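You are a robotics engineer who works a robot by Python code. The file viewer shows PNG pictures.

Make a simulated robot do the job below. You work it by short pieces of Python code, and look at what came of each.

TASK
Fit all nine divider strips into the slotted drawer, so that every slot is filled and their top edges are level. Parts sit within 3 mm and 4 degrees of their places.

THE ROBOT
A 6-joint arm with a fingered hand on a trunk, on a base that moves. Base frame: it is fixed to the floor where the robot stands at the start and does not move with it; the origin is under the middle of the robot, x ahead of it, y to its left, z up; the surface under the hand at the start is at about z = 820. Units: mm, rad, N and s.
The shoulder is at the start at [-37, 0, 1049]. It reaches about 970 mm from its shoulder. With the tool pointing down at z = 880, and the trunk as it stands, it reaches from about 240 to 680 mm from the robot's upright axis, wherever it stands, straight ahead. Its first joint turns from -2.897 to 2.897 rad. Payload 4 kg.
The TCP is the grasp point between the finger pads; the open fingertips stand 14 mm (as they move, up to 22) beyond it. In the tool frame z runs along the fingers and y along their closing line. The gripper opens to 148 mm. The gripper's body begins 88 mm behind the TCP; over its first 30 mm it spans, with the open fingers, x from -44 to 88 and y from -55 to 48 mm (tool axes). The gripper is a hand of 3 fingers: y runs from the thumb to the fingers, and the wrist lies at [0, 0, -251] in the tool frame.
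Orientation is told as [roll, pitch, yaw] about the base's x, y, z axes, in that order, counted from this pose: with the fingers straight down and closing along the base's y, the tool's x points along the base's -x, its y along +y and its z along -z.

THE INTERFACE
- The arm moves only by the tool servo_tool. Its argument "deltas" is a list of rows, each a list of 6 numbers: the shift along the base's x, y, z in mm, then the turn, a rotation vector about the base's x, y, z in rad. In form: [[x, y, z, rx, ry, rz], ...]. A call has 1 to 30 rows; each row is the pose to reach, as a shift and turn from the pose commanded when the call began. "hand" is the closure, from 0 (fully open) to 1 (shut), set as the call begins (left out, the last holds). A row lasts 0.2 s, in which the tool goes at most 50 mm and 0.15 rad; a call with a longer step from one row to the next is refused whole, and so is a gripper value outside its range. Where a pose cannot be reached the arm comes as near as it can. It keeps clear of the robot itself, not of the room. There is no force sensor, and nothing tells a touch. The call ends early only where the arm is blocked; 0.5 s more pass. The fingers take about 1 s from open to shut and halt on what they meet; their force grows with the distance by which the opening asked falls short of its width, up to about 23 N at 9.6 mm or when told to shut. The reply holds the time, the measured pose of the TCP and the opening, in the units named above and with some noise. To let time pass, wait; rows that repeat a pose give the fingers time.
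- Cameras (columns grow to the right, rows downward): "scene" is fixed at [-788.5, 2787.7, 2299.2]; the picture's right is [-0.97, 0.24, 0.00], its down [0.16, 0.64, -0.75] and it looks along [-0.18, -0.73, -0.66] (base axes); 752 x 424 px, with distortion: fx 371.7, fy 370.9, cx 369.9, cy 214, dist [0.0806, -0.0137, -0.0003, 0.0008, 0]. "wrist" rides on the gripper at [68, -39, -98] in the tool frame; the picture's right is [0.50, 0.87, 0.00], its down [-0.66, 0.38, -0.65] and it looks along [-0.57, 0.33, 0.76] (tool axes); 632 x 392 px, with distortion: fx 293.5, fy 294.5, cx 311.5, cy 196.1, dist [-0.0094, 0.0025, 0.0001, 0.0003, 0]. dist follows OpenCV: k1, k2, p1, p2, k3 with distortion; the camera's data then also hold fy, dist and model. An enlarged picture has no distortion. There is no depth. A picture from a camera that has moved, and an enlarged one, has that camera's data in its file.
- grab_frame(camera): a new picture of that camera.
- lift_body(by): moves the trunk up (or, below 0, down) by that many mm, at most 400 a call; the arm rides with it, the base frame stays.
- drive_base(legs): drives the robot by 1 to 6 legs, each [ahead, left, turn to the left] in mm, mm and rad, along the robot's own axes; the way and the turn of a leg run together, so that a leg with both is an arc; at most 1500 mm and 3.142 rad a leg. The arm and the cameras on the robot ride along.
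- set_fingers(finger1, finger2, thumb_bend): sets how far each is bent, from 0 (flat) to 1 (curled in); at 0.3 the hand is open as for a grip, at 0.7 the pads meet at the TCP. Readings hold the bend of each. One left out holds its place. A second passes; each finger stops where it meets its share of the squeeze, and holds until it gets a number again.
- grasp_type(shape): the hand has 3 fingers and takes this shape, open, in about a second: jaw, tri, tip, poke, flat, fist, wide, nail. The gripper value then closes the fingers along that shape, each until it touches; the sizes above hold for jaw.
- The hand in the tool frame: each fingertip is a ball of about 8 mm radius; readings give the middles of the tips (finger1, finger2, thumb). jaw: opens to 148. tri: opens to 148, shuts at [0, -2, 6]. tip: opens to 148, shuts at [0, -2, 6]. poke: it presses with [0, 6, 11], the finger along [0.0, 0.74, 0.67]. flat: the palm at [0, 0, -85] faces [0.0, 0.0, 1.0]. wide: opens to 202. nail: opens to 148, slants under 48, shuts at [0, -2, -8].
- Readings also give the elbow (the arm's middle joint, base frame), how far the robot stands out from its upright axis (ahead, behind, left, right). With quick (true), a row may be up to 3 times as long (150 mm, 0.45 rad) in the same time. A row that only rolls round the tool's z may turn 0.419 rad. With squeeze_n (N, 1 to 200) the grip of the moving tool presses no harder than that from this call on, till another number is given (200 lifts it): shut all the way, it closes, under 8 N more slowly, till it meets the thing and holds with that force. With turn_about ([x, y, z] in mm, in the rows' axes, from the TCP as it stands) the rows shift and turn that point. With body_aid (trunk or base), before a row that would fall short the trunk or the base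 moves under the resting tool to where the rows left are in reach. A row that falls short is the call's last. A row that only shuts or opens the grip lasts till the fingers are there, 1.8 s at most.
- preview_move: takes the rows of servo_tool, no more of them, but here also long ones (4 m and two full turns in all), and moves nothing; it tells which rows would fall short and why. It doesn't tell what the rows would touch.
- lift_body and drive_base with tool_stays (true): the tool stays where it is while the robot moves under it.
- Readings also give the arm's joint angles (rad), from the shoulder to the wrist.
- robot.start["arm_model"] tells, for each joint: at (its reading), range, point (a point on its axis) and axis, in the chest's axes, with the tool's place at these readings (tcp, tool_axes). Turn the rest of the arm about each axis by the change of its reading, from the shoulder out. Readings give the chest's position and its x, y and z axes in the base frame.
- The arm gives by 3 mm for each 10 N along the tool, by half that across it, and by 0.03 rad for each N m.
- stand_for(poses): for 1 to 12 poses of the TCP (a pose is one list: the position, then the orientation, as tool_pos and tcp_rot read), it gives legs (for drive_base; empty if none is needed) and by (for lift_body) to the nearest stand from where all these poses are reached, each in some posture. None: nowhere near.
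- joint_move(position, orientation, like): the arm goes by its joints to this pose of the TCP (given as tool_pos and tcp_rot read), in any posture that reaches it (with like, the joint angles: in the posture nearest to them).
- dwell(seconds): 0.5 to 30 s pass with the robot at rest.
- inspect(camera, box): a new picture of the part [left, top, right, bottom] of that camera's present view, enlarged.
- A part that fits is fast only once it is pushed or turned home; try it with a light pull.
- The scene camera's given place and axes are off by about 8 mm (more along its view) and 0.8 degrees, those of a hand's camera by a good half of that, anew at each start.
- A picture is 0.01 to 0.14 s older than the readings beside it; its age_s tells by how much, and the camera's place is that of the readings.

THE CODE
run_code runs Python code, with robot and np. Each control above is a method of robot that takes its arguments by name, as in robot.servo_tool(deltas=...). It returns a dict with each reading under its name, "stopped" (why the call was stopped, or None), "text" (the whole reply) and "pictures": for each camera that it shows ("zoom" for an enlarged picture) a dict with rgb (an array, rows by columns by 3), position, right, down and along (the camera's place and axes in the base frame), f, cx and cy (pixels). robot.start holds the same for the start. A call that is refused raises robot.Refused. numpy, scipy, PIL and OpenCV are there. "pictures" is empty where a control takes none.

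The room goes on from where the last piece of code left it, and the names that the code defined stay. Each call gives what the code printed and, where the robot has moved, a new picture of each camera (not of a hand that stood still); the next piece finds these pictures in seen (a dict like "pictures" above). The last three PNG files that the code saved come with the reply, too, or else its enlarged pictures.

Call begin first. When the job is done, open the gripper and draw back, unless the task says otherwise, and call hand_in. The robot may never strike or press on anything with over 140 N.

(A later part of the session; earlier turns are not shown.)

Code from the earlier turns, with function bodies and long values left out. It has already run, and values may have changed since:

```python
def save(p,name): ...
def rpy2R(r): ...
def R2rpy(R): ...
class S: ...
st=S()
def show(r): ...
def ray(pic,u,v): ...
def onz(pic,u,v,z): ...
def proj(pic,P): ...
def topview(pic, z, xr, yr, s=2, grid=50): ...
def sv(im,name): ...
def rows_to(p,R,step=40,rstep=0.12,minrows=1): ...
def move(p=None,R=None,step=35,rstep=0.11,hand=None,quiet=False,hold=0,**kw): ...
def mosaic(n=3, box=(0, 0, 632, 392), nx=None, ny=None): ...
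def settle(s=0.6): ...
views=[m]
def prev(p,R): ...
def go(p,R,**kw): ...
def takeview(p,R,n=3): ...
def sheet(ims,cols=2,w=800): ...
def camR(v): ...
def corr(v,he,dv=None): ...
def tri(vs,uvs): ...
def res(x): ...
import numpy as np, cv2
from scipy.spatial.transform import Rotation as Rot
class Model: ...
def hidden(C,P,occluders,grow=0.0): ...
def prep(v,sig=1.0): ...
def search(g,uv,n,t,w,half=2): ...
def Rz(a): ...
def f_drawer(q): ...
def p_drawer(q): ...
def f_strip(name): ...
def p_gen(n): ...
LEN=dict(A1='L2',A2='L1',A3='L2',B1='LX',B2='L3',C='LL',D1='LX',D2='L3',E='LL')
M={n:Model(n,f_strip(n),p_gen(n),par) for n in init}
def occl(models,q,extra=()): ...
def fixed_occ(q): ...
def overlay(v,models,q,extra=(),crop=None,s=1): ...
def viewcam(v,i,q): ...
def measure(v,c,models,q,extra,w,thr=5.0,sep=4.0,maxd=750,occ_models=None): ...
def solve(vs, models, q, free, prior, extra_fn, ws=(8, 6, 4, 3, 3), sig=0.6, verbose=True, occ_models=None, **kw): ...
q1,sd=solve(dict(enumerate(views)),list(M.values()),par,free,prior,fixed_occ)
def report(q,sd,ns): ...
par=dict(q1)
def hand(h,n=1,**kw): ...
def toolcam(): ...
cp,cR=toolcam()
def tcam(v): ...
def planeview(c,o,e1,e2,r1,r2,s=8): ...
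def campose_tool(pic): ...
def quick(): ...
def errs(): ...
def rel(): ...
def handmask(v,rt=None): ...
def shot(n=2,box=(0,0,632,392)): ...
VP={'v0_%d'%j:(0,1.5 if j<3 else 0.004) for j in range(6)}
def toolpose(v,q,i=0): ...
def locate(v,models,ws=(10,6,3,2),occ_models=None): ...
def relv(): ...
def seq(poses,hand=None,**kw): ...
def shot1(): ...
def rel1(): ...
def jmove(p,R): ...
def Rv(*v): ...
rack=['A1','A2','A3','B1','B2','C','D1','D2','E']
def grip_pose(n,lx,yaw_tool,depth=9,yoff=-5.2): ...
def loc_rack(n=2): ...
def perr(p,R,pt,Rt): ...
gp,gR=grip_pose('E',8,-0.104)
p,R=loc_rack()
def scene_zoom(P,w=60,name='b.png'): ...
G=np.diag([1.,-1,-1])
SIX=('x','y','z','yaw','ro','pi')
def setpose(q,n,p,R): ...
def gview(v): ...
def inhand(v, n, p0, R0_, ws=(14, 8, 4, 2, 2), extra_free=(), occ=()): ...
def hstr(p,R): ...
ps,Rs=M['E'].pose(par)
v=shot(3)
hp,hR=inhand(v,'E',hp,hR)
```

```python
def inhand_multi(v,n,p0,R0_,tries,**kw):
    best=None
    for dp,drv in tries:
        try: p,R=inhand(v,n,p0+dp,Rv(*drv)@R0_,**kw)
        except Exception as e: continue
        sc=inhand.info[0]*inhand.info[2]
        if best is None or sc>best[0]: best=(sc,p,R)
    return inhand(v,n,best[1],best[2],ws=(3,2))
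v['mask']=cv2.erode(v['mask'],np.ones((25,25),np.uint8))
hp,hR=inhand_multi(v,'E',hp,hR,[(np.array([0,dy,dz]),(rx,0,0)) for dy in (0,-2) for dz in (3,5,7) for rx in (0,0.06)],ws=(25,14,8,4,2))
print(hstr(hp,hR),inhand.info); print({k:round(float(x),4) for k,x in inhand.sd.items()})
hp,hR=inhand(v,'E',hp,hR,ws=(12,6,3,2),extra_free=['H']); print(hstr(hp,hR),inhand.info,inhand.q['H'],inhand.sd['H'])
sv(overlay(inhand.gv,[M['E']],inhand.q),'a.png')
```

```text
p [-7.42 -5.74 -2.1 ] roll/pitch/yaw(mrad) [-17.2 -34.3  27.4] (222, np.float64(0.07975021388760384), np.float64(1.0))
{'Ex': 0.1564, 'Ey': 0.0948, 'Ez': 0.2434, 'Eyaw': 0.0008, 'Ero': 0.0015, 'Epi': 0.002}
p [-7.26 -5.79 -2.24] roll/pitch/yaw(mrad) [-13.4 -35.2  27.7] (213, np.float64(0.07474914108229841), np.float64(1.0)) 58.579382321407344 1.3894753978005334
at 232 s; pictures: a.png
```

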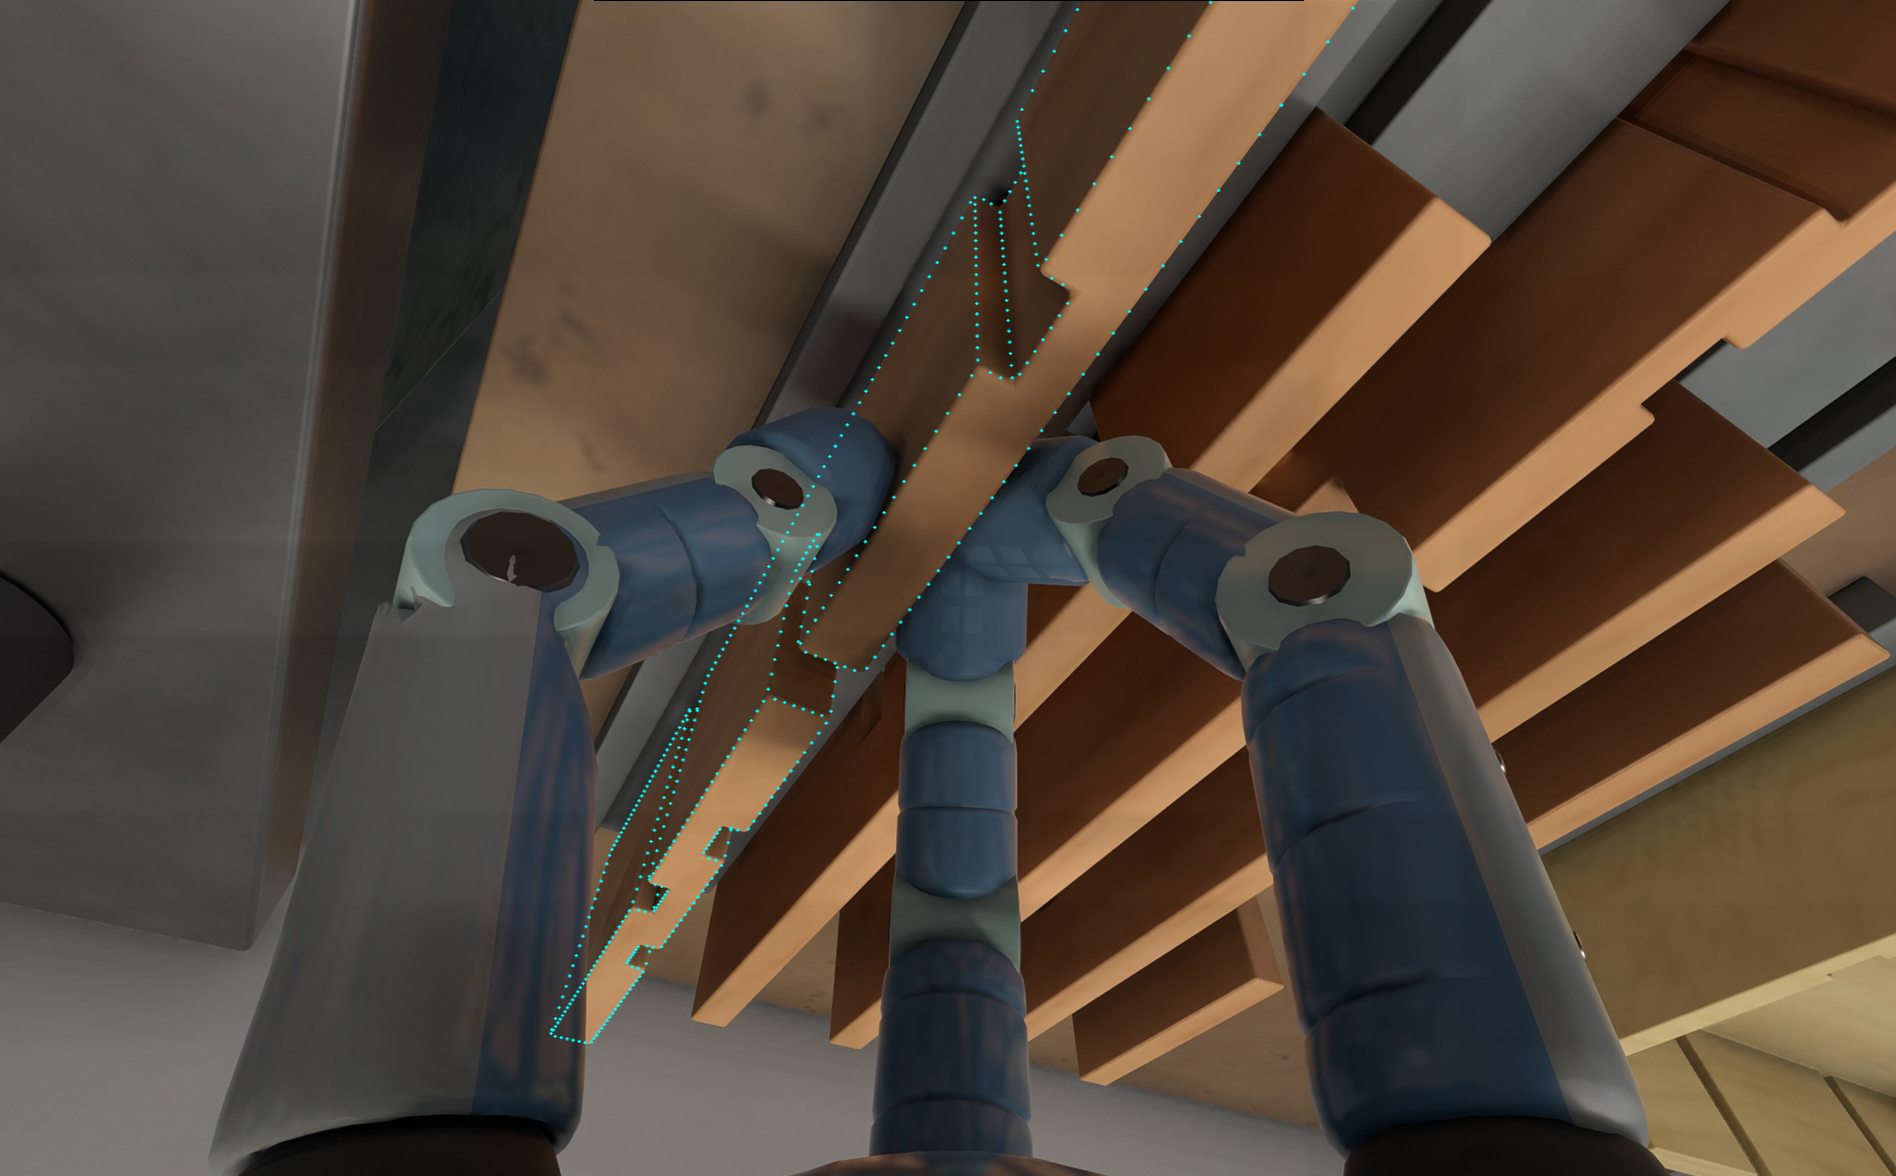

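```python
def f_rack(q):
    L=q['rL']/2; g=q['rg']/2; h=q['rh']
    B=[[-L,L,-q['rW']/2,q['rW']/2,-q['rH'],0]]
    for i in range(-2,3): B.append([-L,L,i*q['rp']-g,i*q['rp']+g,-h,0])
    return B,[1]+[-1]*5
c1=viewcam(views[1],1,q1); c3=viewcam(views[3],3,q1); c0=viewcam(views[0],0,q1); c8=viewcam(views[8],8,q1)
print('far outer corner',tri([c1,c0],[(249,208),(444,591)]))
print('far inner corner',tri([c3,c0],[(1487,299),(779,737)]))
for z in (840,842,844): sv(topview(c8,z,(240,700),(-250,50),2.5,grid=10),{840:'a.png',842:'b.png',844:'c.png'}[z]) if z==842 else None
```

```text
far outer corner [ 673.72137089 -236.17043123  840.05588966]
far inner corner [732.53009353 -34.89868424 800.73882874]
at 232 s; pictures: b.png
```

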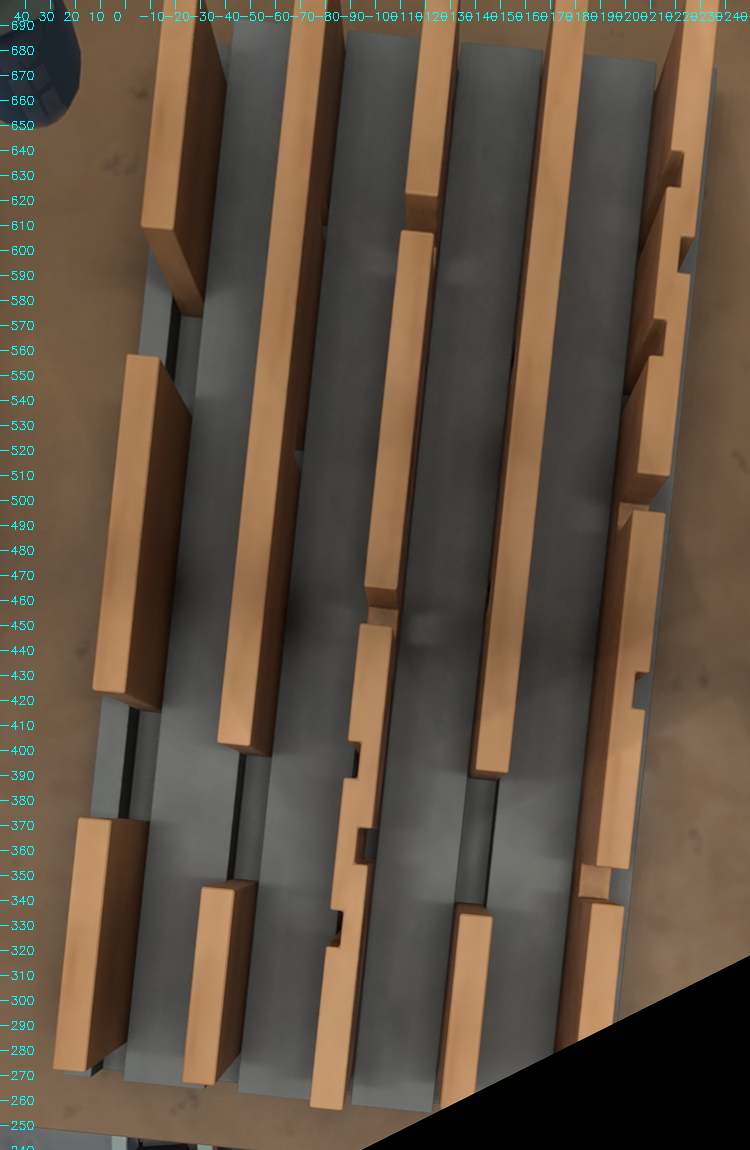

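```python
par.update(rx=472.5,ry=-105.8,rz=841.5,ryaw=-0.104,rro=0.,rpi=0.,rL=424.,rW=217.5,rH=21.,rg=13.5,rh=15.,rp=46.)
M['r']=Model('r',f_rack,p_gen('r'),par,ds=6)
qq=dict(q1); qq.update({k:par[k] for k in par if k[0]=='r'}); qq['H']=60.
fr=['rx','ry','rz','rL','rW','rg','rh','rp']
qq,sd=solve({i:views[i] for i in (0,1,2,3,4,8)},[M['r']],qq,fr,{},lambda q:[],ws=(12,8,4,3),occ_models=[M[k] for k in rack]+[M['r']],thr=3)
report(qq,sd,fr); par.update({k:qq[k] for k in fr})
def fixed_occ(q):
    return [(M['r'].pose(q),M['r'].solids(q)),
            (p_drawer(q),np.array([[-q['D']-q['t']-19,-q['D']-q['t']+0.3,-35,q['W']+35,-75,14.],[-q['D']-40,30,-30,q['W']+30,-90,-q['Hd']-1]]))]
_hm=handmask
def handmask(v): 
    k=int(v['f']/293.5*5)|1; return cv2.erode(_hm(v),np.ones((k,k),np.uint8))
class Held: pass
hd=Held(); hd.n='E'; hd.p,hd.R=inhand(v,'E',hp,hR,ws=(3,2)); rack.remove('E')
def observe(refs,n=3,ws=(14,8,4,2,2),v=None):
    v=v or shot(n); observe.v=v
    hd.p,hd.R=inhand(v,hd.n,hd.p,hd.R,ws=ws); i1=inhand.info
    # held strip hides the background
    p0,Rt0=toolpose(v,par,'x'); q=dict(par); setpose(q,hd.n,p0+Rt0@hd.p,Rt0@hd.R)
    mk=v['mask'].copy(); L=par[LEN[hd.n]]/2; T=par['T']/2; c=tcam(v)
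    for x0 in np.arange(-L,L,10):
        cs=np.array([[x,y,z] for x in (x0-1,min(L,x0+10)+1) for y in (-T-1,T+1) for z in (-61,1)])@hd.R.T+hd.p; uv=proj(c,cs)
        if np.isfinite(uv).all(): cv2.fillConvexPoly(mk,cv2.convexHull(np.clip(uv,-9000,9000).astype(np.int32)),1)
    v2=dict(v); v2['mask']=mk
    (p,R),q,sd=locate(v2,[M[k] for k in refs],ws=(5*n,3*n,4,2)); observe.q=q; observe.sd=sd; observe.v2=v2; observe.refs=refs
    hd.tp,hd.tR=p,R; hd.wp,hd.wR=p+R@hd.p,R@hd.R
    print('  hand:',hstr(hd.p,hd.R),'fit',i1[0],round(i1[2],2),'| ref',solve.info[0],round(solve.info[1],2),round(solve.info[2],2))
def obs_pic(name='a.png',s=0.66):
    q=dict(observe.q); setpose(q,hd.n,hd.wp,hd.wR)
    im=overlay(viewcam(observe.v,0,q),[M[k] for k in observe.refs]+[M[hd.n]],q,fixed_occ(q))
    sv(cv2.resize(im,None,fx=s,fy=s,interpolation=cv2.INTER_AREA),name)
def ends(tp,tR,label=''):
    # bottom and top end points of the held strip in the target's frame (relative to their seats)
    L=par[LEN[hd.n]]/2; out=[]
    for x in (-L,L):
        for z in (-60,0):
            l=np.array([x,0,z]); out.append(tR.T@(hd.wp+hd.wR@l-tp)-l)
    out=np.array(out); e=Rot.from_matrix(tR.T@hd.wR).as_rotvec()*1000
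    print(' ',label,'-end bot',out[0].round(2),'+end bot',out[2].round(2),'top y',out[[1,3],1].round(2),'rot',e.round(1))
    return out
def cmd_for(tp,tR):
    # command that brings the held strip to this pose, given the last observation
    Rt=tR@hd.R.T; pt=tp-Rt@hd.p
    dR=Rt@hd.tR.T
    return st.p+(pt-hd.tp),dR@st.R
observe(rack+['r'],v=v)
Ep,ER=M['E'].pose(par); ends(Ep,ER)
p,R=cmd_for(Ep+[0,0,22],ER); move(p,R,rstep=0.012); settle(0.5)
observe(rack+['r']); ends(Ep,ER); obs_pic()
```

```text
w 12 n 2329 med 1.42 -> 0.15 inl 0.8
w 8 n 2443 med 0.13 -> 0.13 inl 0.9
w 4 n 2497 med 0.12 -> 0.11 inl 0.99
w 3 n 2479 med 0.11 -> 0.11 inl 1.0
rx=472.08±0.083, ry=-105.74±0.019, rz=840.06±0.064, rL=429.62±0.17, rW=219.59±0.077, rg=13.41±0.048, rh=14.52±0.23, rp=45.99±0.014
  hand: p [-7.43 -5.73 -2.07] roll/pitch/yaw(mrad) [-17.1 -34.4  27.4] fit 213 1.0 | ref 449 0.11 1.0
   -end bot [ 2.41 -6.61 14.77] +end bot [ 2.01  3.43 29.95] top y [-5.28  4.75] rot [-22.6 -37.5  24.2]
cmd [ 455.2 -191.4  906.2] [-0.022 -0.038 -0.128] meas [454.8, -191.5, 905.5] [-0.026, -0.035, -0.125] w 13.2
  hand: p [-7.45 -5.73 -2.02] roll/pitch/yaw(mrad) [-17.5 -34.3  26.3] fit 203 1.0 | ref 401 0.1 1.0
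   -end bot [ 0.06 -0.18 22.76] +end bot [ 0.06  1.53 22.44] top y [-0.54  1.16] rot [6.1 0.8 4.2]
at 234 s; pictures: scene, wrist, a.png
```

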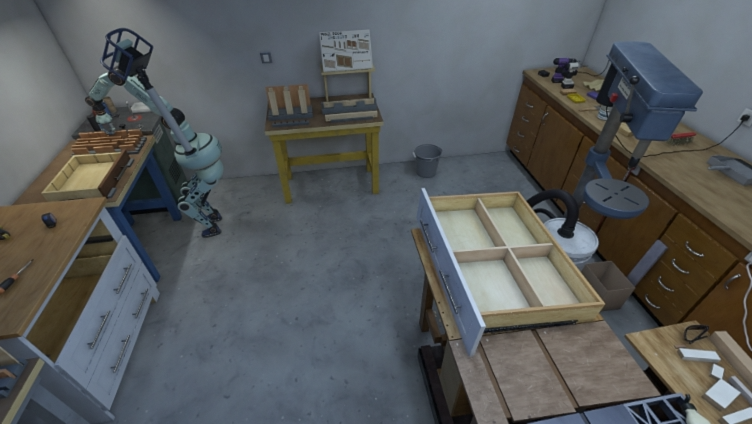

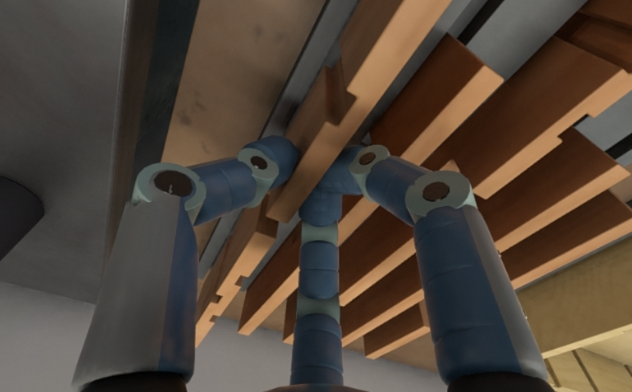

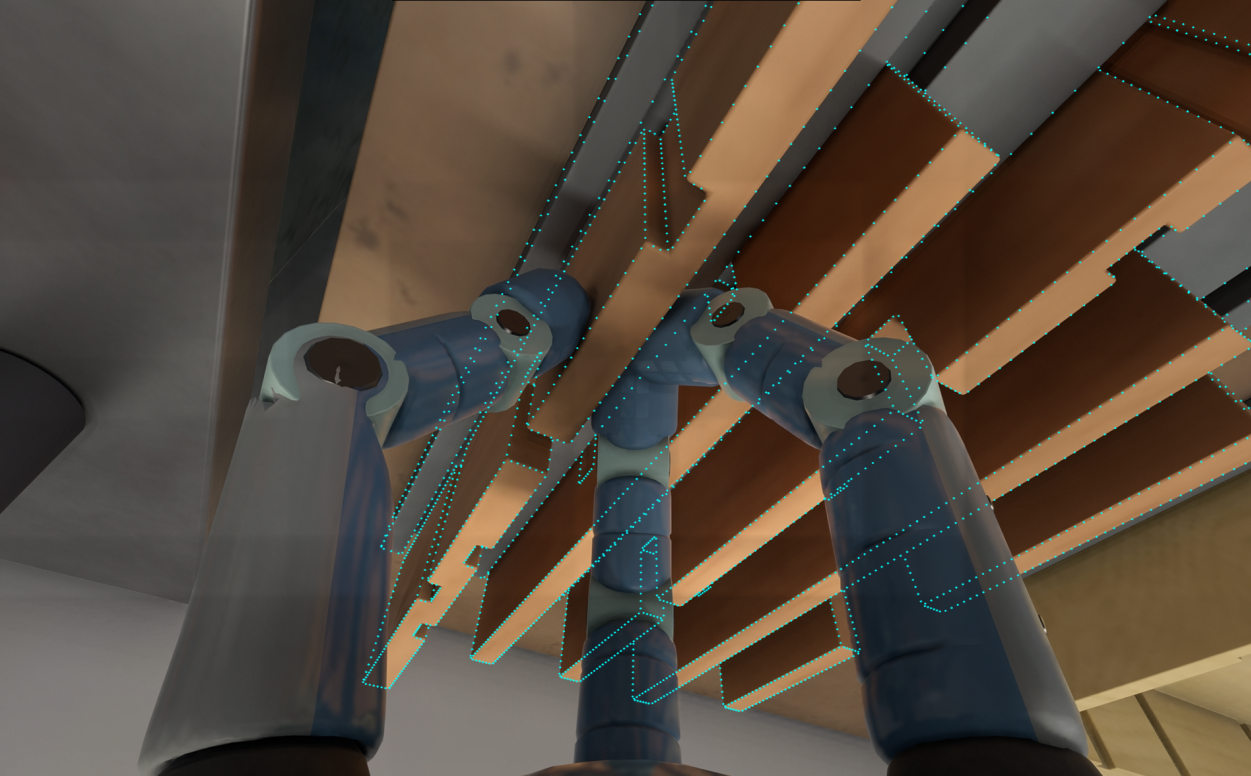

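```python
def align(tp,tR,dz,refs,tol=0.35,xtol=0.6,n=2,tries=12,rolltol=12,up=4,first=True,pitchtol=8,amax=0.1):
    L=par[LEN[hd.n]]/2; hist=[]
    for it in range(tries+1):
        if it>0 or first: observe(refs,n=n,ws=(6,3,2))
        o=ends(tp,tR,'try%d'%it); e=Rot.from_matrix(tR.T@hd.wR).as_rotvec()*1000
        if max(abs(o[0,1]),abs(o[2,1]))<tol and abs(o[0,0])<xtol and abs(e[0])<rolltol and abs(e[1])<pitchtol and abs((o[0,2]+o[2,2])/2-dz)<1.5: return True
        if it==tries: return False
        # aim so that the bottom edge is centred
        p,R=cmd_for(tp+[0,0,dz],tR)
        big=np.linalg.norm(p-st.p)>3 or np.linalg.norm(e)>25
        if big:
            move(p,R,step=5,rstep=0.02,quiet=True); settle(0.5); hist=[]; continue
        hist.append((p,Rot.from_matrix(R))); p=np.mean([h[0] for h in hist[-4:]],0); R=Rot.concatenate([h[1] for h in hist[-4:]]).mean().as_matrix()
        yawerr=e[2]
        if abs(yawerr)*L/1000>tol*0.6 or abs(e[0])>rolltol or abs(e[1])>pitchtol:
            ax=tR[:,0]; ay=tR[:,1]
            be=0.0175*(1 if L>150 else 1.5); need=-yawerr/1000
            al=float(np.clip(-need/be,-amax,amax)); U=np.array([0,0,up])
            seq([(p+U,R),(p+U,Rv(*(ax*al/2))@R),(p+U,Rv(*(ax*al))@R),(p+U,Rv(*(ax*al+ay*be))@R),(p+U,Rv(*(ax*al+ay*be))@R),(p+U,Rv(*(ax*al/2+ay*be))@R),(p+U,Rv(*(ay*be))@R),(p+U,R),(p+U,R),(p,R),(p,R)])
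        else:
            # keep the orientation, correct the bottom edge's place only
            d=-tR@np.array([o[0,0],(o[0,1]+o[2,1])/2,(o[0,2]+o[2,2])/2-dz]); p=st.p+d*0.8; R=st.R.copy()
            seq([(p+[0,0,up],R)]*2+[(p,R)]*2)
        settle(0.5)
print(align(Ep,ER,22,rack+['r'],tol=0.5,xtol=3,first=False))
```

```text
try0 -end bot [ 0.06 -0.18 22.76] +end bot [ 0.06  1.53 22.44] top y [-0.54  1.16] rot [6.1 0.8 4.2]
  hand: p [-7.44 -5.73 -1.92] roll/pitch/yaw(mrad) [-17.8 -36.9  28.9] fit 218 1.0 | ref 443 0.11 1.0
  try1 -end bot [ 0.42  0.41 21.41] +end bot [ 0.42 -1.07 21.8 ] top y [ 0.67 -0.8 ] rot [-4.5 -0.9 -3.6]
  hand: p [-7.45 -5.67 -1.76] roll/pitch/yaw(mrad) [-18.3 -37.7  30.9] fit 207 1.0 | ref 430 0.11 1.0
  try2 -end bot [ 0.11 -2.37 21.37] +end bot [ 0.1   0.66 22.36] top y [-2.07  0.95] rot [-4.9 -2.4  7.4]
  hand: p [-7.44 -5.67 -1.79] roll/pitch/yaw(mrad) [-19.2 -39.   33.2] fit 212 1.0 | ref 433 0.11 1.0
  try3 -end bot [ 0.03  0.18 21.33] +end bot [ 0.03  0.3  22.3 ] top y [0.21 0.33] rot [-0.4 -2.4  0.3]
True
at 243 s; pictures: scene, wrist, 1029_zoom.png, 1030_zoom.png, 1031_zoom.png
```

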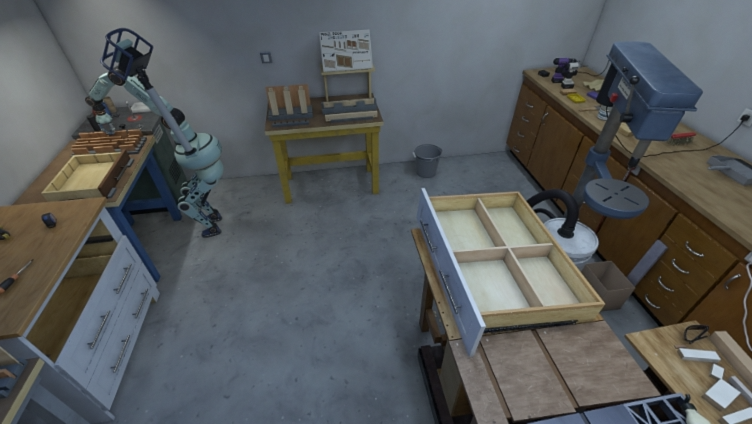

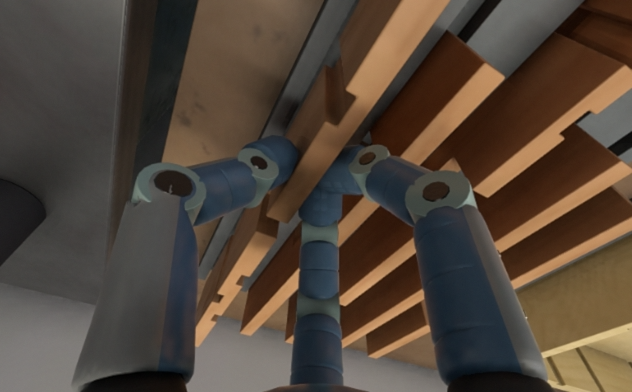

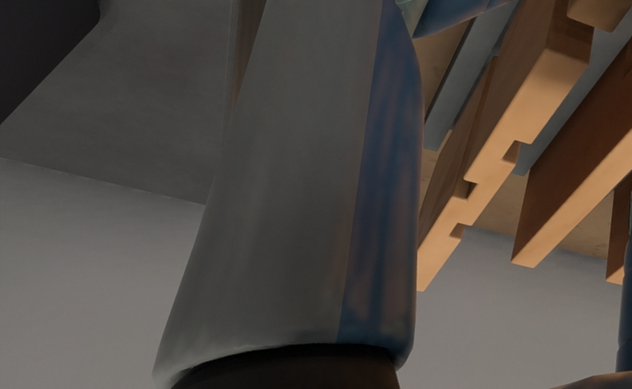

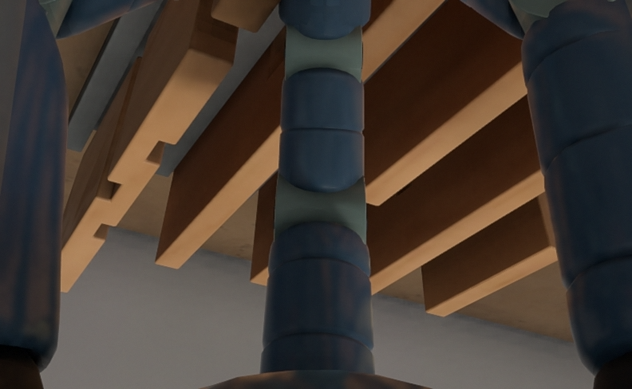

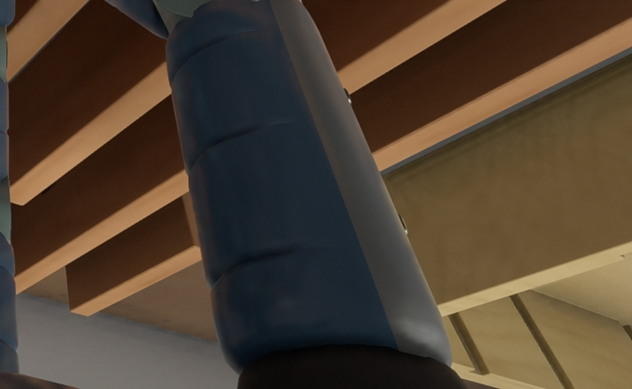

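```python
def down(d,tp,tR,refs,n=2,step=2):
    move(st.p+[0,0,-d],step=step,quiet=True); settle(0.5); observe(refs,n=n,ws=(10,6,3,2)); return ends(tp,tR,'down')
o=down(6,Ep,ER,rack+['r'])
o=down(5,Ep,ER,rack+['r'])
if max(o[0,2],o[2,2])<13: o=down(10,Ep,ER,rack+['r'])
obs_pic()
```

```text
hand: p [-7.01 -5.78 -2.08] roll/pitch/yaw(mrad) [ -5.1 -39.4  33.1] fit 197 0.99 | ref 446 0.1 1.0
  down -end bot [ 1.39  1.08 15.52] +end bot [ 1.39  1.22 16.73] top y [0.24 0.38] rot [14.  -3.   0.3]
  hand: p [-7.42 -5.66 -1.75] roll/pitch/yaw(mrad) [-18.4 -39.1  33.1] fit 216 1.0 | ref 440 0.1 1.0
  down -end bot [ 0.57  0.28 10.22] +end bot [ 0.57  0.43 11.28] top y [0.24 0.4 ] rot [ 0.6 -2.6  0.4]
  hand: p [-8.26 -5.35 -0.93] roll/pitch/yaw(mrad) [-40.5 -36.5  32.8] fit 188 0.99 | ref 408 0.1 1.0
  down -end bot [-0.91 -1.76 -0.16] +end bot [-0.91 -1.68 -0.2 ] top y [-0.47 -0.39] rot [-21.4   0.1   0.2]
at 247 s; pictures: scene, wrist, a.png
```

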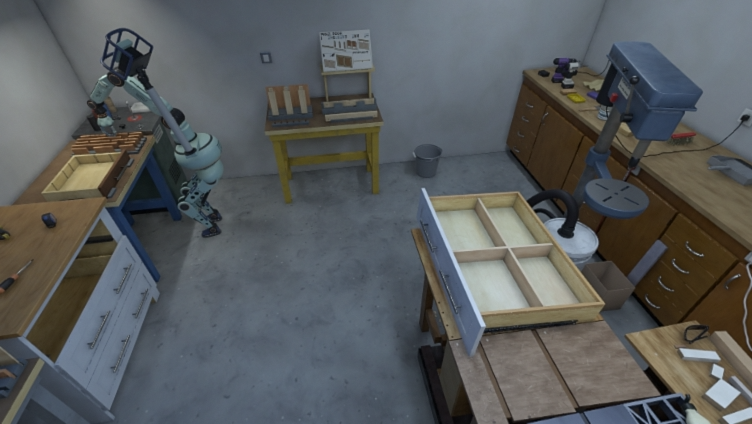

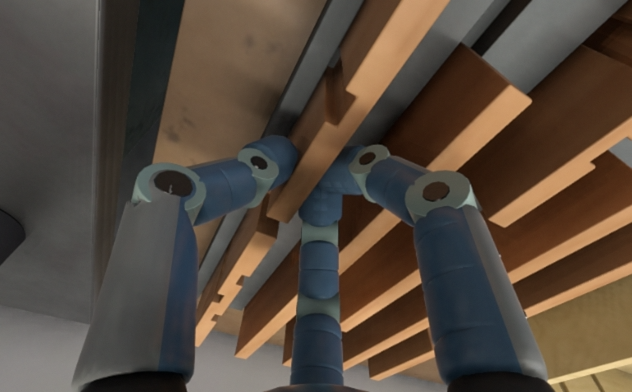

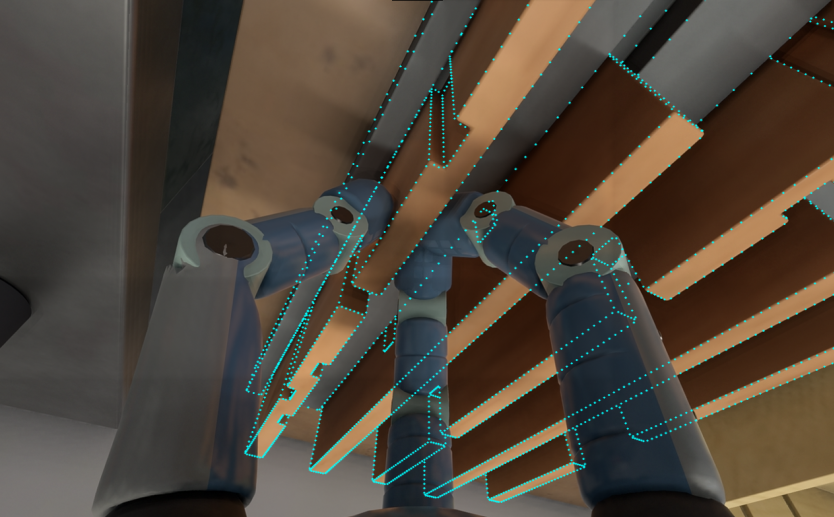

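```python
v=observe.v
hand(0.79,3); settle(0.5)
move(st.p+[0,0,25],step=6); move(gp+[0,0,60],gR); settle(0.5)
rack.append('E')
def fing(a,b,c):
    r=robot.set_fingers(finger1=float(a),finger2=float(b),thumb_bend=float(c)); st.last=r; print('set',a,b,c,'->',r['bend'],r['fingertips'],r['width']); return r
def refit(n,refs,nn=2):
    v=shot(nn); pr=dict(VP); pr.update({n+s:(par[n+s],3 if s in 'xyz' else 0.05) for s in SIX})
    q,sd=solve({0:v},[M[k] for k in refs],par,list(VP)+[n+s for s in SIX],pr,fixed_occ,ws=(10,6,3,2),verbose=False)
    print(n,'moved by',np.round([(q[n+s]-par[n+s])*(1 if s in 'xyz' else 1000) for s in SIX],2),solve.info)
    par.update({n+s:q[n+s] for s in SIX}); refit.v=v; refit.q=q
refit('E',rack+['r'])
ims=[]
for c in (0.66,0.70,0.73,0.76,0.8):
    fing(0.54,0.54,c); ims.append(robot.grab_frame(camera='wrist')['pictures']['wrist']['rgb'])
fing(0.54,0.54,0.68); settle(0.5)
mh=mosaic(3,box=(120,80,520,300)); sv(planeview(tcam(mh),np.zeros(3),np.array([0,-1.,0]),np.array([0,0,1.]),(-10,80),(-60,30)),'b.png')
sv(sheet(ims,3,500),'a.png')
```

```text
hand 0.79 w 31.6 [0.62, 0.62, 0.61] [[19.4, 11.1, 4.0], [-19.6, 11.7, 5.8], [0.2, -23.2, 7.1]] None
cmd [ 455.5 -191.4  909.8] [-0.02  -0.038 -0.133] meas [455.8, -191.1, 911.3] [-0.023, -0.037, -0.135] w 31.6
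cmd [ 455.  -191.2  936.9] [ 0.     0.    -0.104] meas [453.6, -189.5, 936.9] [-0.002, -0.005, -0.108] w 31.6
E moved by [ 0.17 -0.02 -0.05 -1.69 -0.68  1.01] (923, np.float64(0.09094139371594043), np.float64(0.9989165763813651))
set 0.54 0.54 0.66 -> [0.54, 0.54, 0.66] [[32.1, 19.3, 6.3], [-32.7, 19.4, 6.0], [0.8, -15.5, 5.6]] 32.7
set 0.54 0.54 0.7 -> [0.54, 0.54, 0.7] [[32.1, 19.3, 6.3], [-32.7, 19.4, 6.0], [0.1, -7.8, 6.0]] 27.0
set 0.54 0.54 0.73 -> [0.54, 0.54, 0.73] [[32.1, 19.3, 6.3], [-32.7, 19.4, 6.0], [0.1, -3.3, 2.4]] 24.3
set 0.54 0.54 0.76 -> [0.54, 0.54, 0.8] [[32.1, 19.3, 6.3], [-32.7, 19.4, 6.0], [0.0, 3.5, -3.5]] 22.0
set 0.54 0.54 0.8 -> [0.54, 0.54, 0.85] [[32.1, 19.3, 6.3], [-32.7, 19.4, 6.0], [-0.5, 11.9, -13.7]] 23.2
set 0.54 0.54 0.68 -> [0.54, 0.54, 0.67] [[32.1, 19.3, 6.3], [-32.7, 19.4, 6.0], [-0.1, -10.1, 4.1]] 28.8
at 259 s; pictures: scene, wrist, b.png, a.png
```

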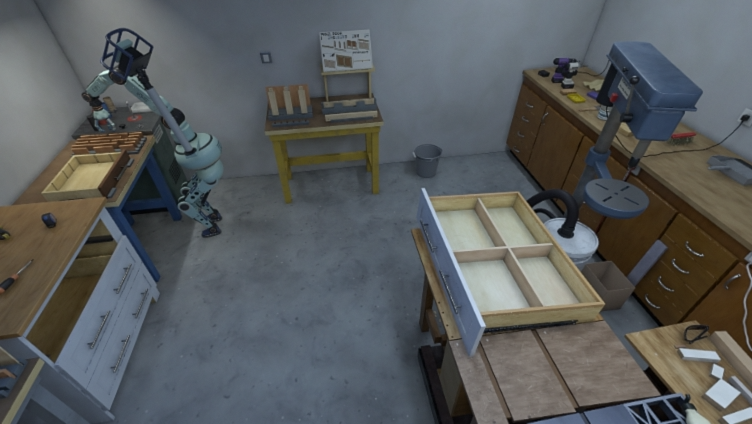

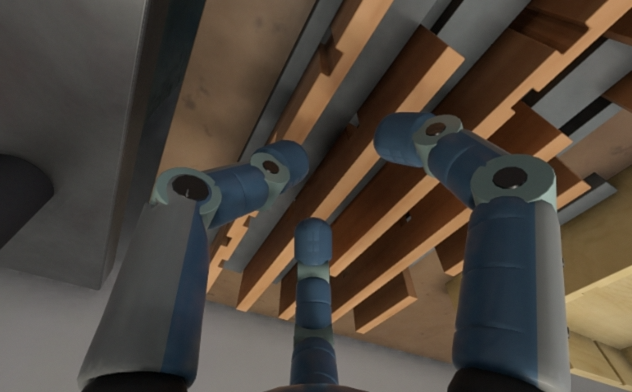

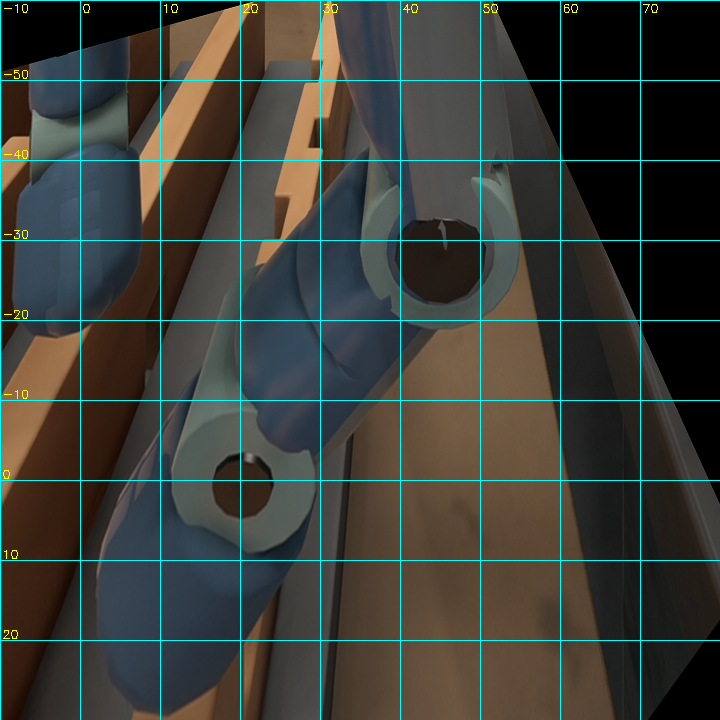

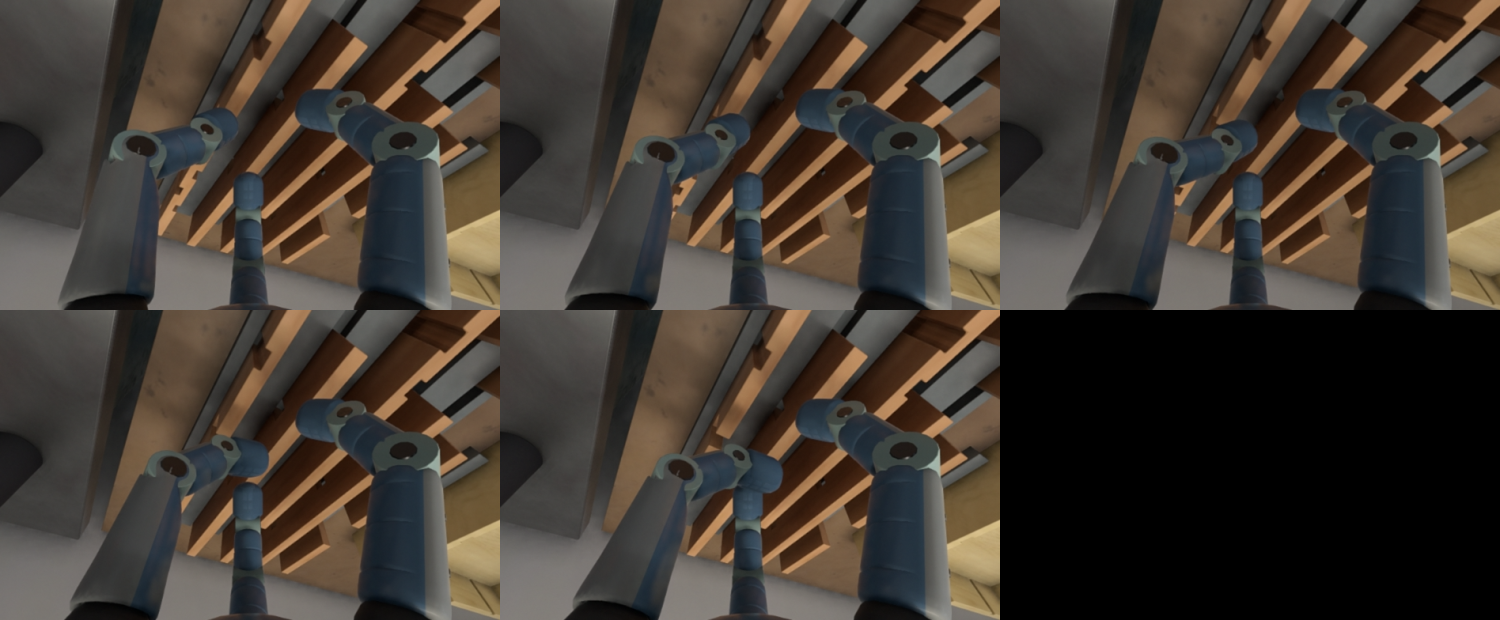

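```python
def approach(n,lx,yaw_tool,depth=11,yoff=2.3,pre=(0.53,0.53,0.66)):
    gp,gR=grip_pose(n,lx,yaw_tool,depth,yoff)
    if np.linalg.norm((gp-st.p)[:2])>40: 
        r=go(gp+[0,0,110],gR); assert r is not None
    fing(*pre); r=go(gp+[0,0,32],gR,quiet=True); assert r is not None; settle(0.5)
    refs=[M[k] for k in rack+['r']]
    v=shot(2); (p,R),q,sd=locate(v,refs); e=perr(p,R,gp+[0,0,32],gR); print('hover err',e,np.round(solve.info,2))
    assert solve.info[0]>120 and abs(e[:3]).max()<4
    c=gp-e[:3]; move(c+[0,0,32],quiet=True); move(c,step=6,quiet=True); settle(0.5)
    v=shot(2); (p,R),q,sd=locate(v,refs); print('grip err',perr(p,R,gp,gR),np.round(solve.info,2),st.last['fingertips'])
    ps,Rs=M[n].pose(par); hd.n=n; hd.p,hd.R=R.T@(ps-p),R.T@Rs; hd.tp,hd.tR=p,R; hd.seat=(ps,Rs); print('in tool',hstr(hd.p,hd.R))
def to_g(occ,p,R):
    return [((G@R.T@(pp-p),G@R.T@RR),B) for (pp,RR),B in occ]
def observe(refs,n=3,ws=(14,8,4,2,2),v=None,quiet=False):
    v=v or shot(n); observe.v=v
    mk=v['mask'].copy(); L=par[LEN[hd.n]]/2; T=par['T']/2; c=tcam(v)
    for x0 in np.arange(-L,L,10):
        cs=np.array([[x,y,z] for x in (x0-1.5,min(L,x0+10)+1.5) for y in (-T-1.5,T+1.5) for z in (-62,2)])@hd.R.T+hd.p; uv=proj(c,cs)
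        if np.isfinite(uv).all(): cv2.fillConvexPoly(mk,cv2.convexHull(np.clip(uv,-9000,9000).astype(np.int32)),1)
    prep(v); v2=dict(v); v2['mask']=mk
    (p,R),q,sd=locate(v2,[M[k] for k in refs],ws=(5*n,3*n,4,2)); observe.q=q; observe.sd=sd; observe.v2=v2; observe.refs=refs; i2=solve.info
    occ=[(pr,B+np.array([-.3,.3,-.3,.3,0,1.0])) for pr,B in occl([M[k] for k in refs if k!='r'],par,fixed_occ(par))]
    hd.p,hd.R=inhand(v,hd.n,hd.p,hd.R,ws=ws,occ=to_g(occ,p,R)); i1=inhand.info
    hd.tp,hd.tR=p,R; hd.wp,hd.wR=p+R@hd.p,R@hd.R
    if not quiet: print('  hand:',hstr(hd.p,hd.R),'fit',i1[0],round(i1[2],2),'sd ro/yaw',round(inhand.sd[hd.n+'ro']*1000,1),round(inhand.sd[hd.n+'yaw']*1000,1),'| ref',i2[0],round(i2[1],2),round(i2[2],2))
approach('E',14,-0.104); rack.remove('E')
fing(0.585,0.585,0.72); settle(0.5); observe(rack+['r'],n=2); ends(*hd.seat,'closed')
move(st.p+[0,0,4],step=2,quiet=True); settle(0.5); observe(rack+['r'],n=2); ends(*hd.seat,'+4'); print(st.last['fingertips'])
move(st.p+[0,0,6],step=2,quiet=True); settle(0.5); observe(rack+['r'],n=2); ends(*hd.seat,'+10'); print(st.last['fingertips'])
obs_pic(s=1)
```

```text
set 0.53 0.53 0.66 -> [0.53, 0.53, 0.66] [[34.1, 19.6, 6.4], [-34.5, 19.4, 5.7], [-0.1, -15.3, 6.3]] 34.2
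hover err [ 0.33  0.29 -0.55 -0.89 -2.02 -3.18] [760.     0.11   1.  ]
grip err [-0.29  0.31 -0.24 -1.2  -2.56 -3.39] [616.     0.15   1.  ] [[33.0, 20.0, 4.8], [-34.5, 19.4, 5.7], [-0.1, -15.3, 6.3]]
in tool p [-14.34   2.03 -11.22] roll/pitch/yaw(mrad) [ 0.1 -1.4  1.7]
set 0.585 0.585 0.72 -> [0.58, 0.58, 0.7] [[23.9, 16.5, 5.7], [-26.9, 15.9, 5.7], [-0.6, -6.2, 5.1]] 18.8
  hand: p [-14.04   5.76 -11.8 ] roll/pitch/yaw(mrad) [57.4 -5.2  4.3] fit 174 1.0 sd ro/yaw 3.6 1.6 | ref 381 0.14 1.0
  closed -end bot [ 0.53 -0.42  0.1 ] +end bot [0.53 0.83 1.59] top y [-3.88 -2.63] rot [57.6 -3.6  3.2]
  hand: p [-14.09   5.94 -11.44] roll/pitch/yaw(mrad) [72.1 -7.5  3.7] fit 155 1.0 sd ro/yaw 3.9 1.9 | ref 368 0.17 1.0
  +4 -end bot [ 0.48 -0.37  2.19] +end bot [0.47 0.66 4.97] top y [-4.7  -3.66] rot [72.1 -6.7  2.8]
[[23.9, 16.5, 5.7], [-26.9, 15.9, 5.7], [-0.6, -6.2, 5.1]]
  hand: p [-14.07   5.55 -11.47] roll/pitch/yaw(mrad) [55.3 -9.4  4.1] fit 163 1.0 sd ro/yaw 5.8 2.3 | ref 399 0.14 1.0
  +10 -end bot [ 0.32 -0.49  7.93] +end bot [ 0.3   0.56 11.32] top y [-3.8  -2.75] rot [55.2 -8.3  2.8]
[[23.9, 16.5, 5.7], [-26.9, 15.9, 5.7], [-0.6, -6.2, 5.1]]
at 267 s; pictures: scene, wrist, a.png
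```

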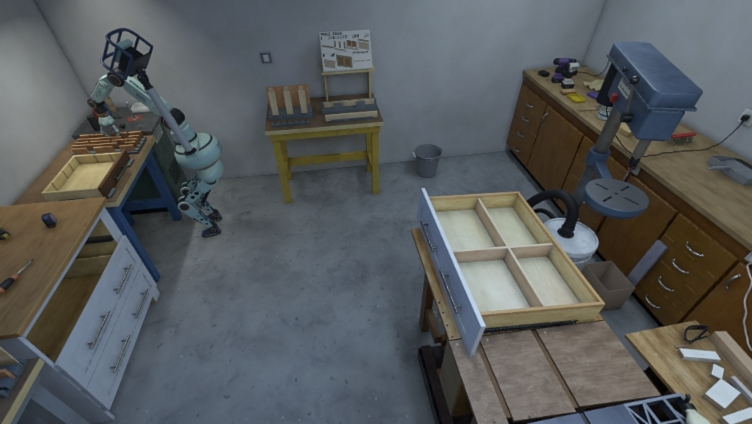

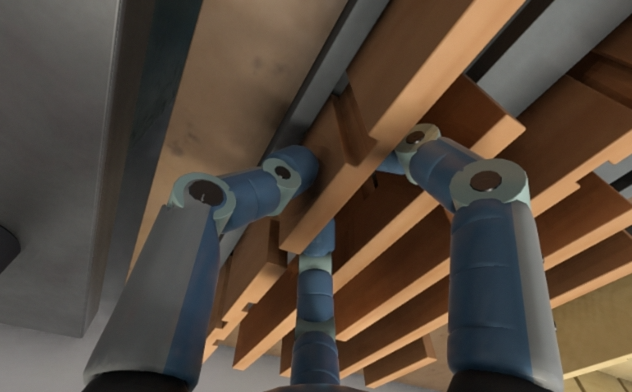

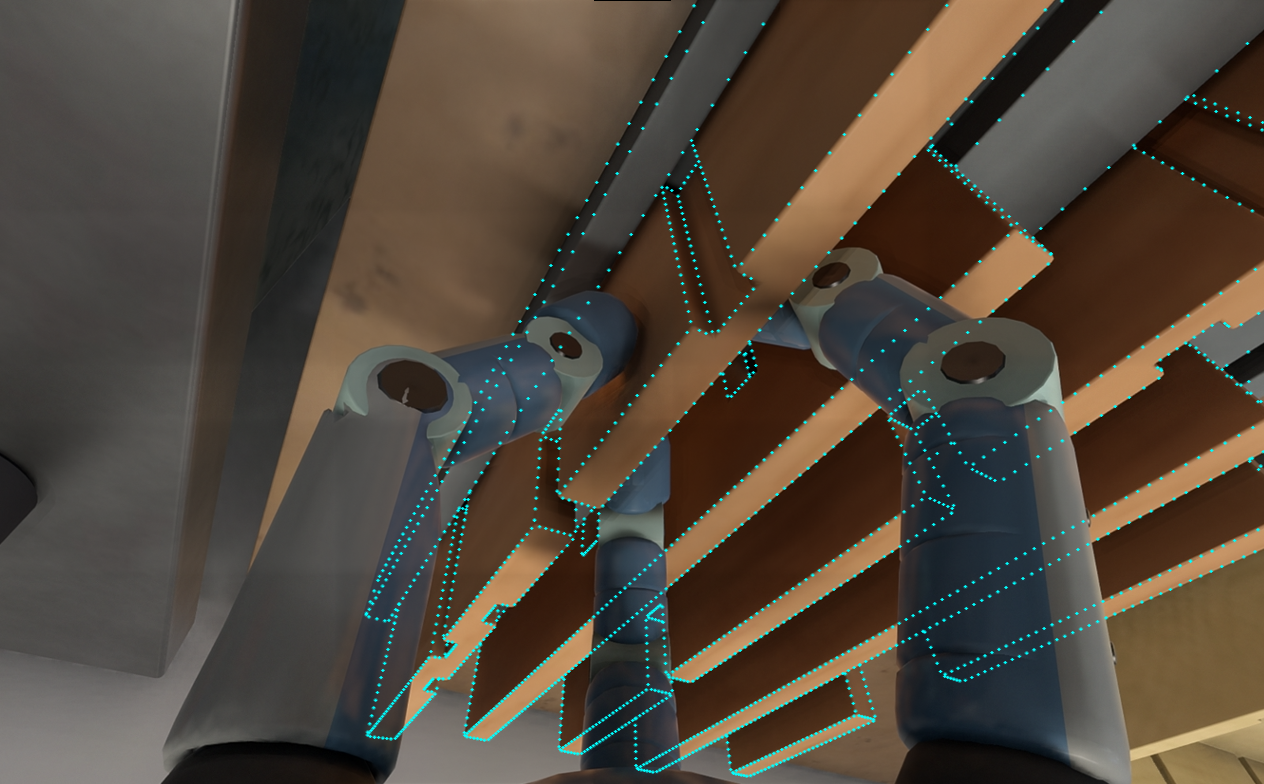

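```python
move(st.p+[0,0,-10],step=2,quiet=True); settle(0.5)
fing(0.55,0.55,0.66)
move(st.p-st.R@np.array([0,2.6,0]),step=1,quiet=True); settle(0.5)
hd.p=hd.p+[0,-0.8,0]; hd.R=Rv(-0.03,0,0)@hd.R
fing(0.585,0.585,0.72); settle(0.5); observe(rack+['r'],n=2); ends(*hd.seat,'closed')
move(st.p+[0,0,10],step=2,quiet=True); settle(0.5); observe(rack+['r'],n=2); ends(*hd.seat,'+10'); print(st.last['fingertips'])
move(st.p+[0,0,15],step=3,quiet=True); settle(0.5); observe(rack+['r'],n=2); ends(*hd.seat,'+25'); print(st.last['fingertips'])
obs_pic(s=1)
```

```text
set 0.55 0.55 0.66 -> [0.55, 0.55, 0.66] [[31.0, 19.1, 6.6], [-30.8, 17.9, 6.5], [-0.2, -15.4, 6.3]] 31.0
set 0.585 0.585 0.72 -> [0.58, 0.57, 0.71] [[26.2, 16.9, 6.0], [-26.1, 16.7, 5.7], [0.1, -6.0, 4.7]] 19.5
  hand: p [-13.18   4.51 -11.58] roll/pitch/yaw(mrad) [12.3 -5.5  3.9] fit 176 1.0 sd ro/yaw 7.3 1.6 | ref 397 0.16 0.99
  closed -end bot [ 0.7  -0.23 -0.22] +end bot [0.69 0.83 1.45] top y [-0.95  0.1 ] rot [12.1 -4.1  2.6]
  hand: p [-13.22   4.33 -11.44] roll/pitch/yaw(mrad) [ 8.7 -8.2  3. ] fit 166 1.0 sd ro/yaw 5.8 1.8 | ref 429 0.13 1.0
  +10 -end bot [ 1.48 -0.03  8.81] +end bot [ 1.47  0.54 11.7 ] top y [-0.54  0.03] rot [ 8.5 -7.1  1.4]
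[[24.6, 16.1, 6.0], [-26.4, 15.5, 5.8], [-0.5, -7.5, 5.1]]
  hand: p [-13.61   4.28 -11.04] roll/pitch/yaw(mrad) [-0.4 -4.6 -5.9] fit 208 1.0 sd ro/yaw 2.4 1.4 | ref 438 0.12 1.0
  +25 -end bot [ 0.27  1.56 23.64] +end bot [ 0.25 -1.64 25.28] top y [ 1.63 -1.56] rot [-1.3 -4.  -7.8]
[[24.6, 16.1, 6.0], [-26.4, 15.5, 5.8], [-0.5, -7.5, 5.1]]
at 277 s; pictures: scene, wrist, a.png
```

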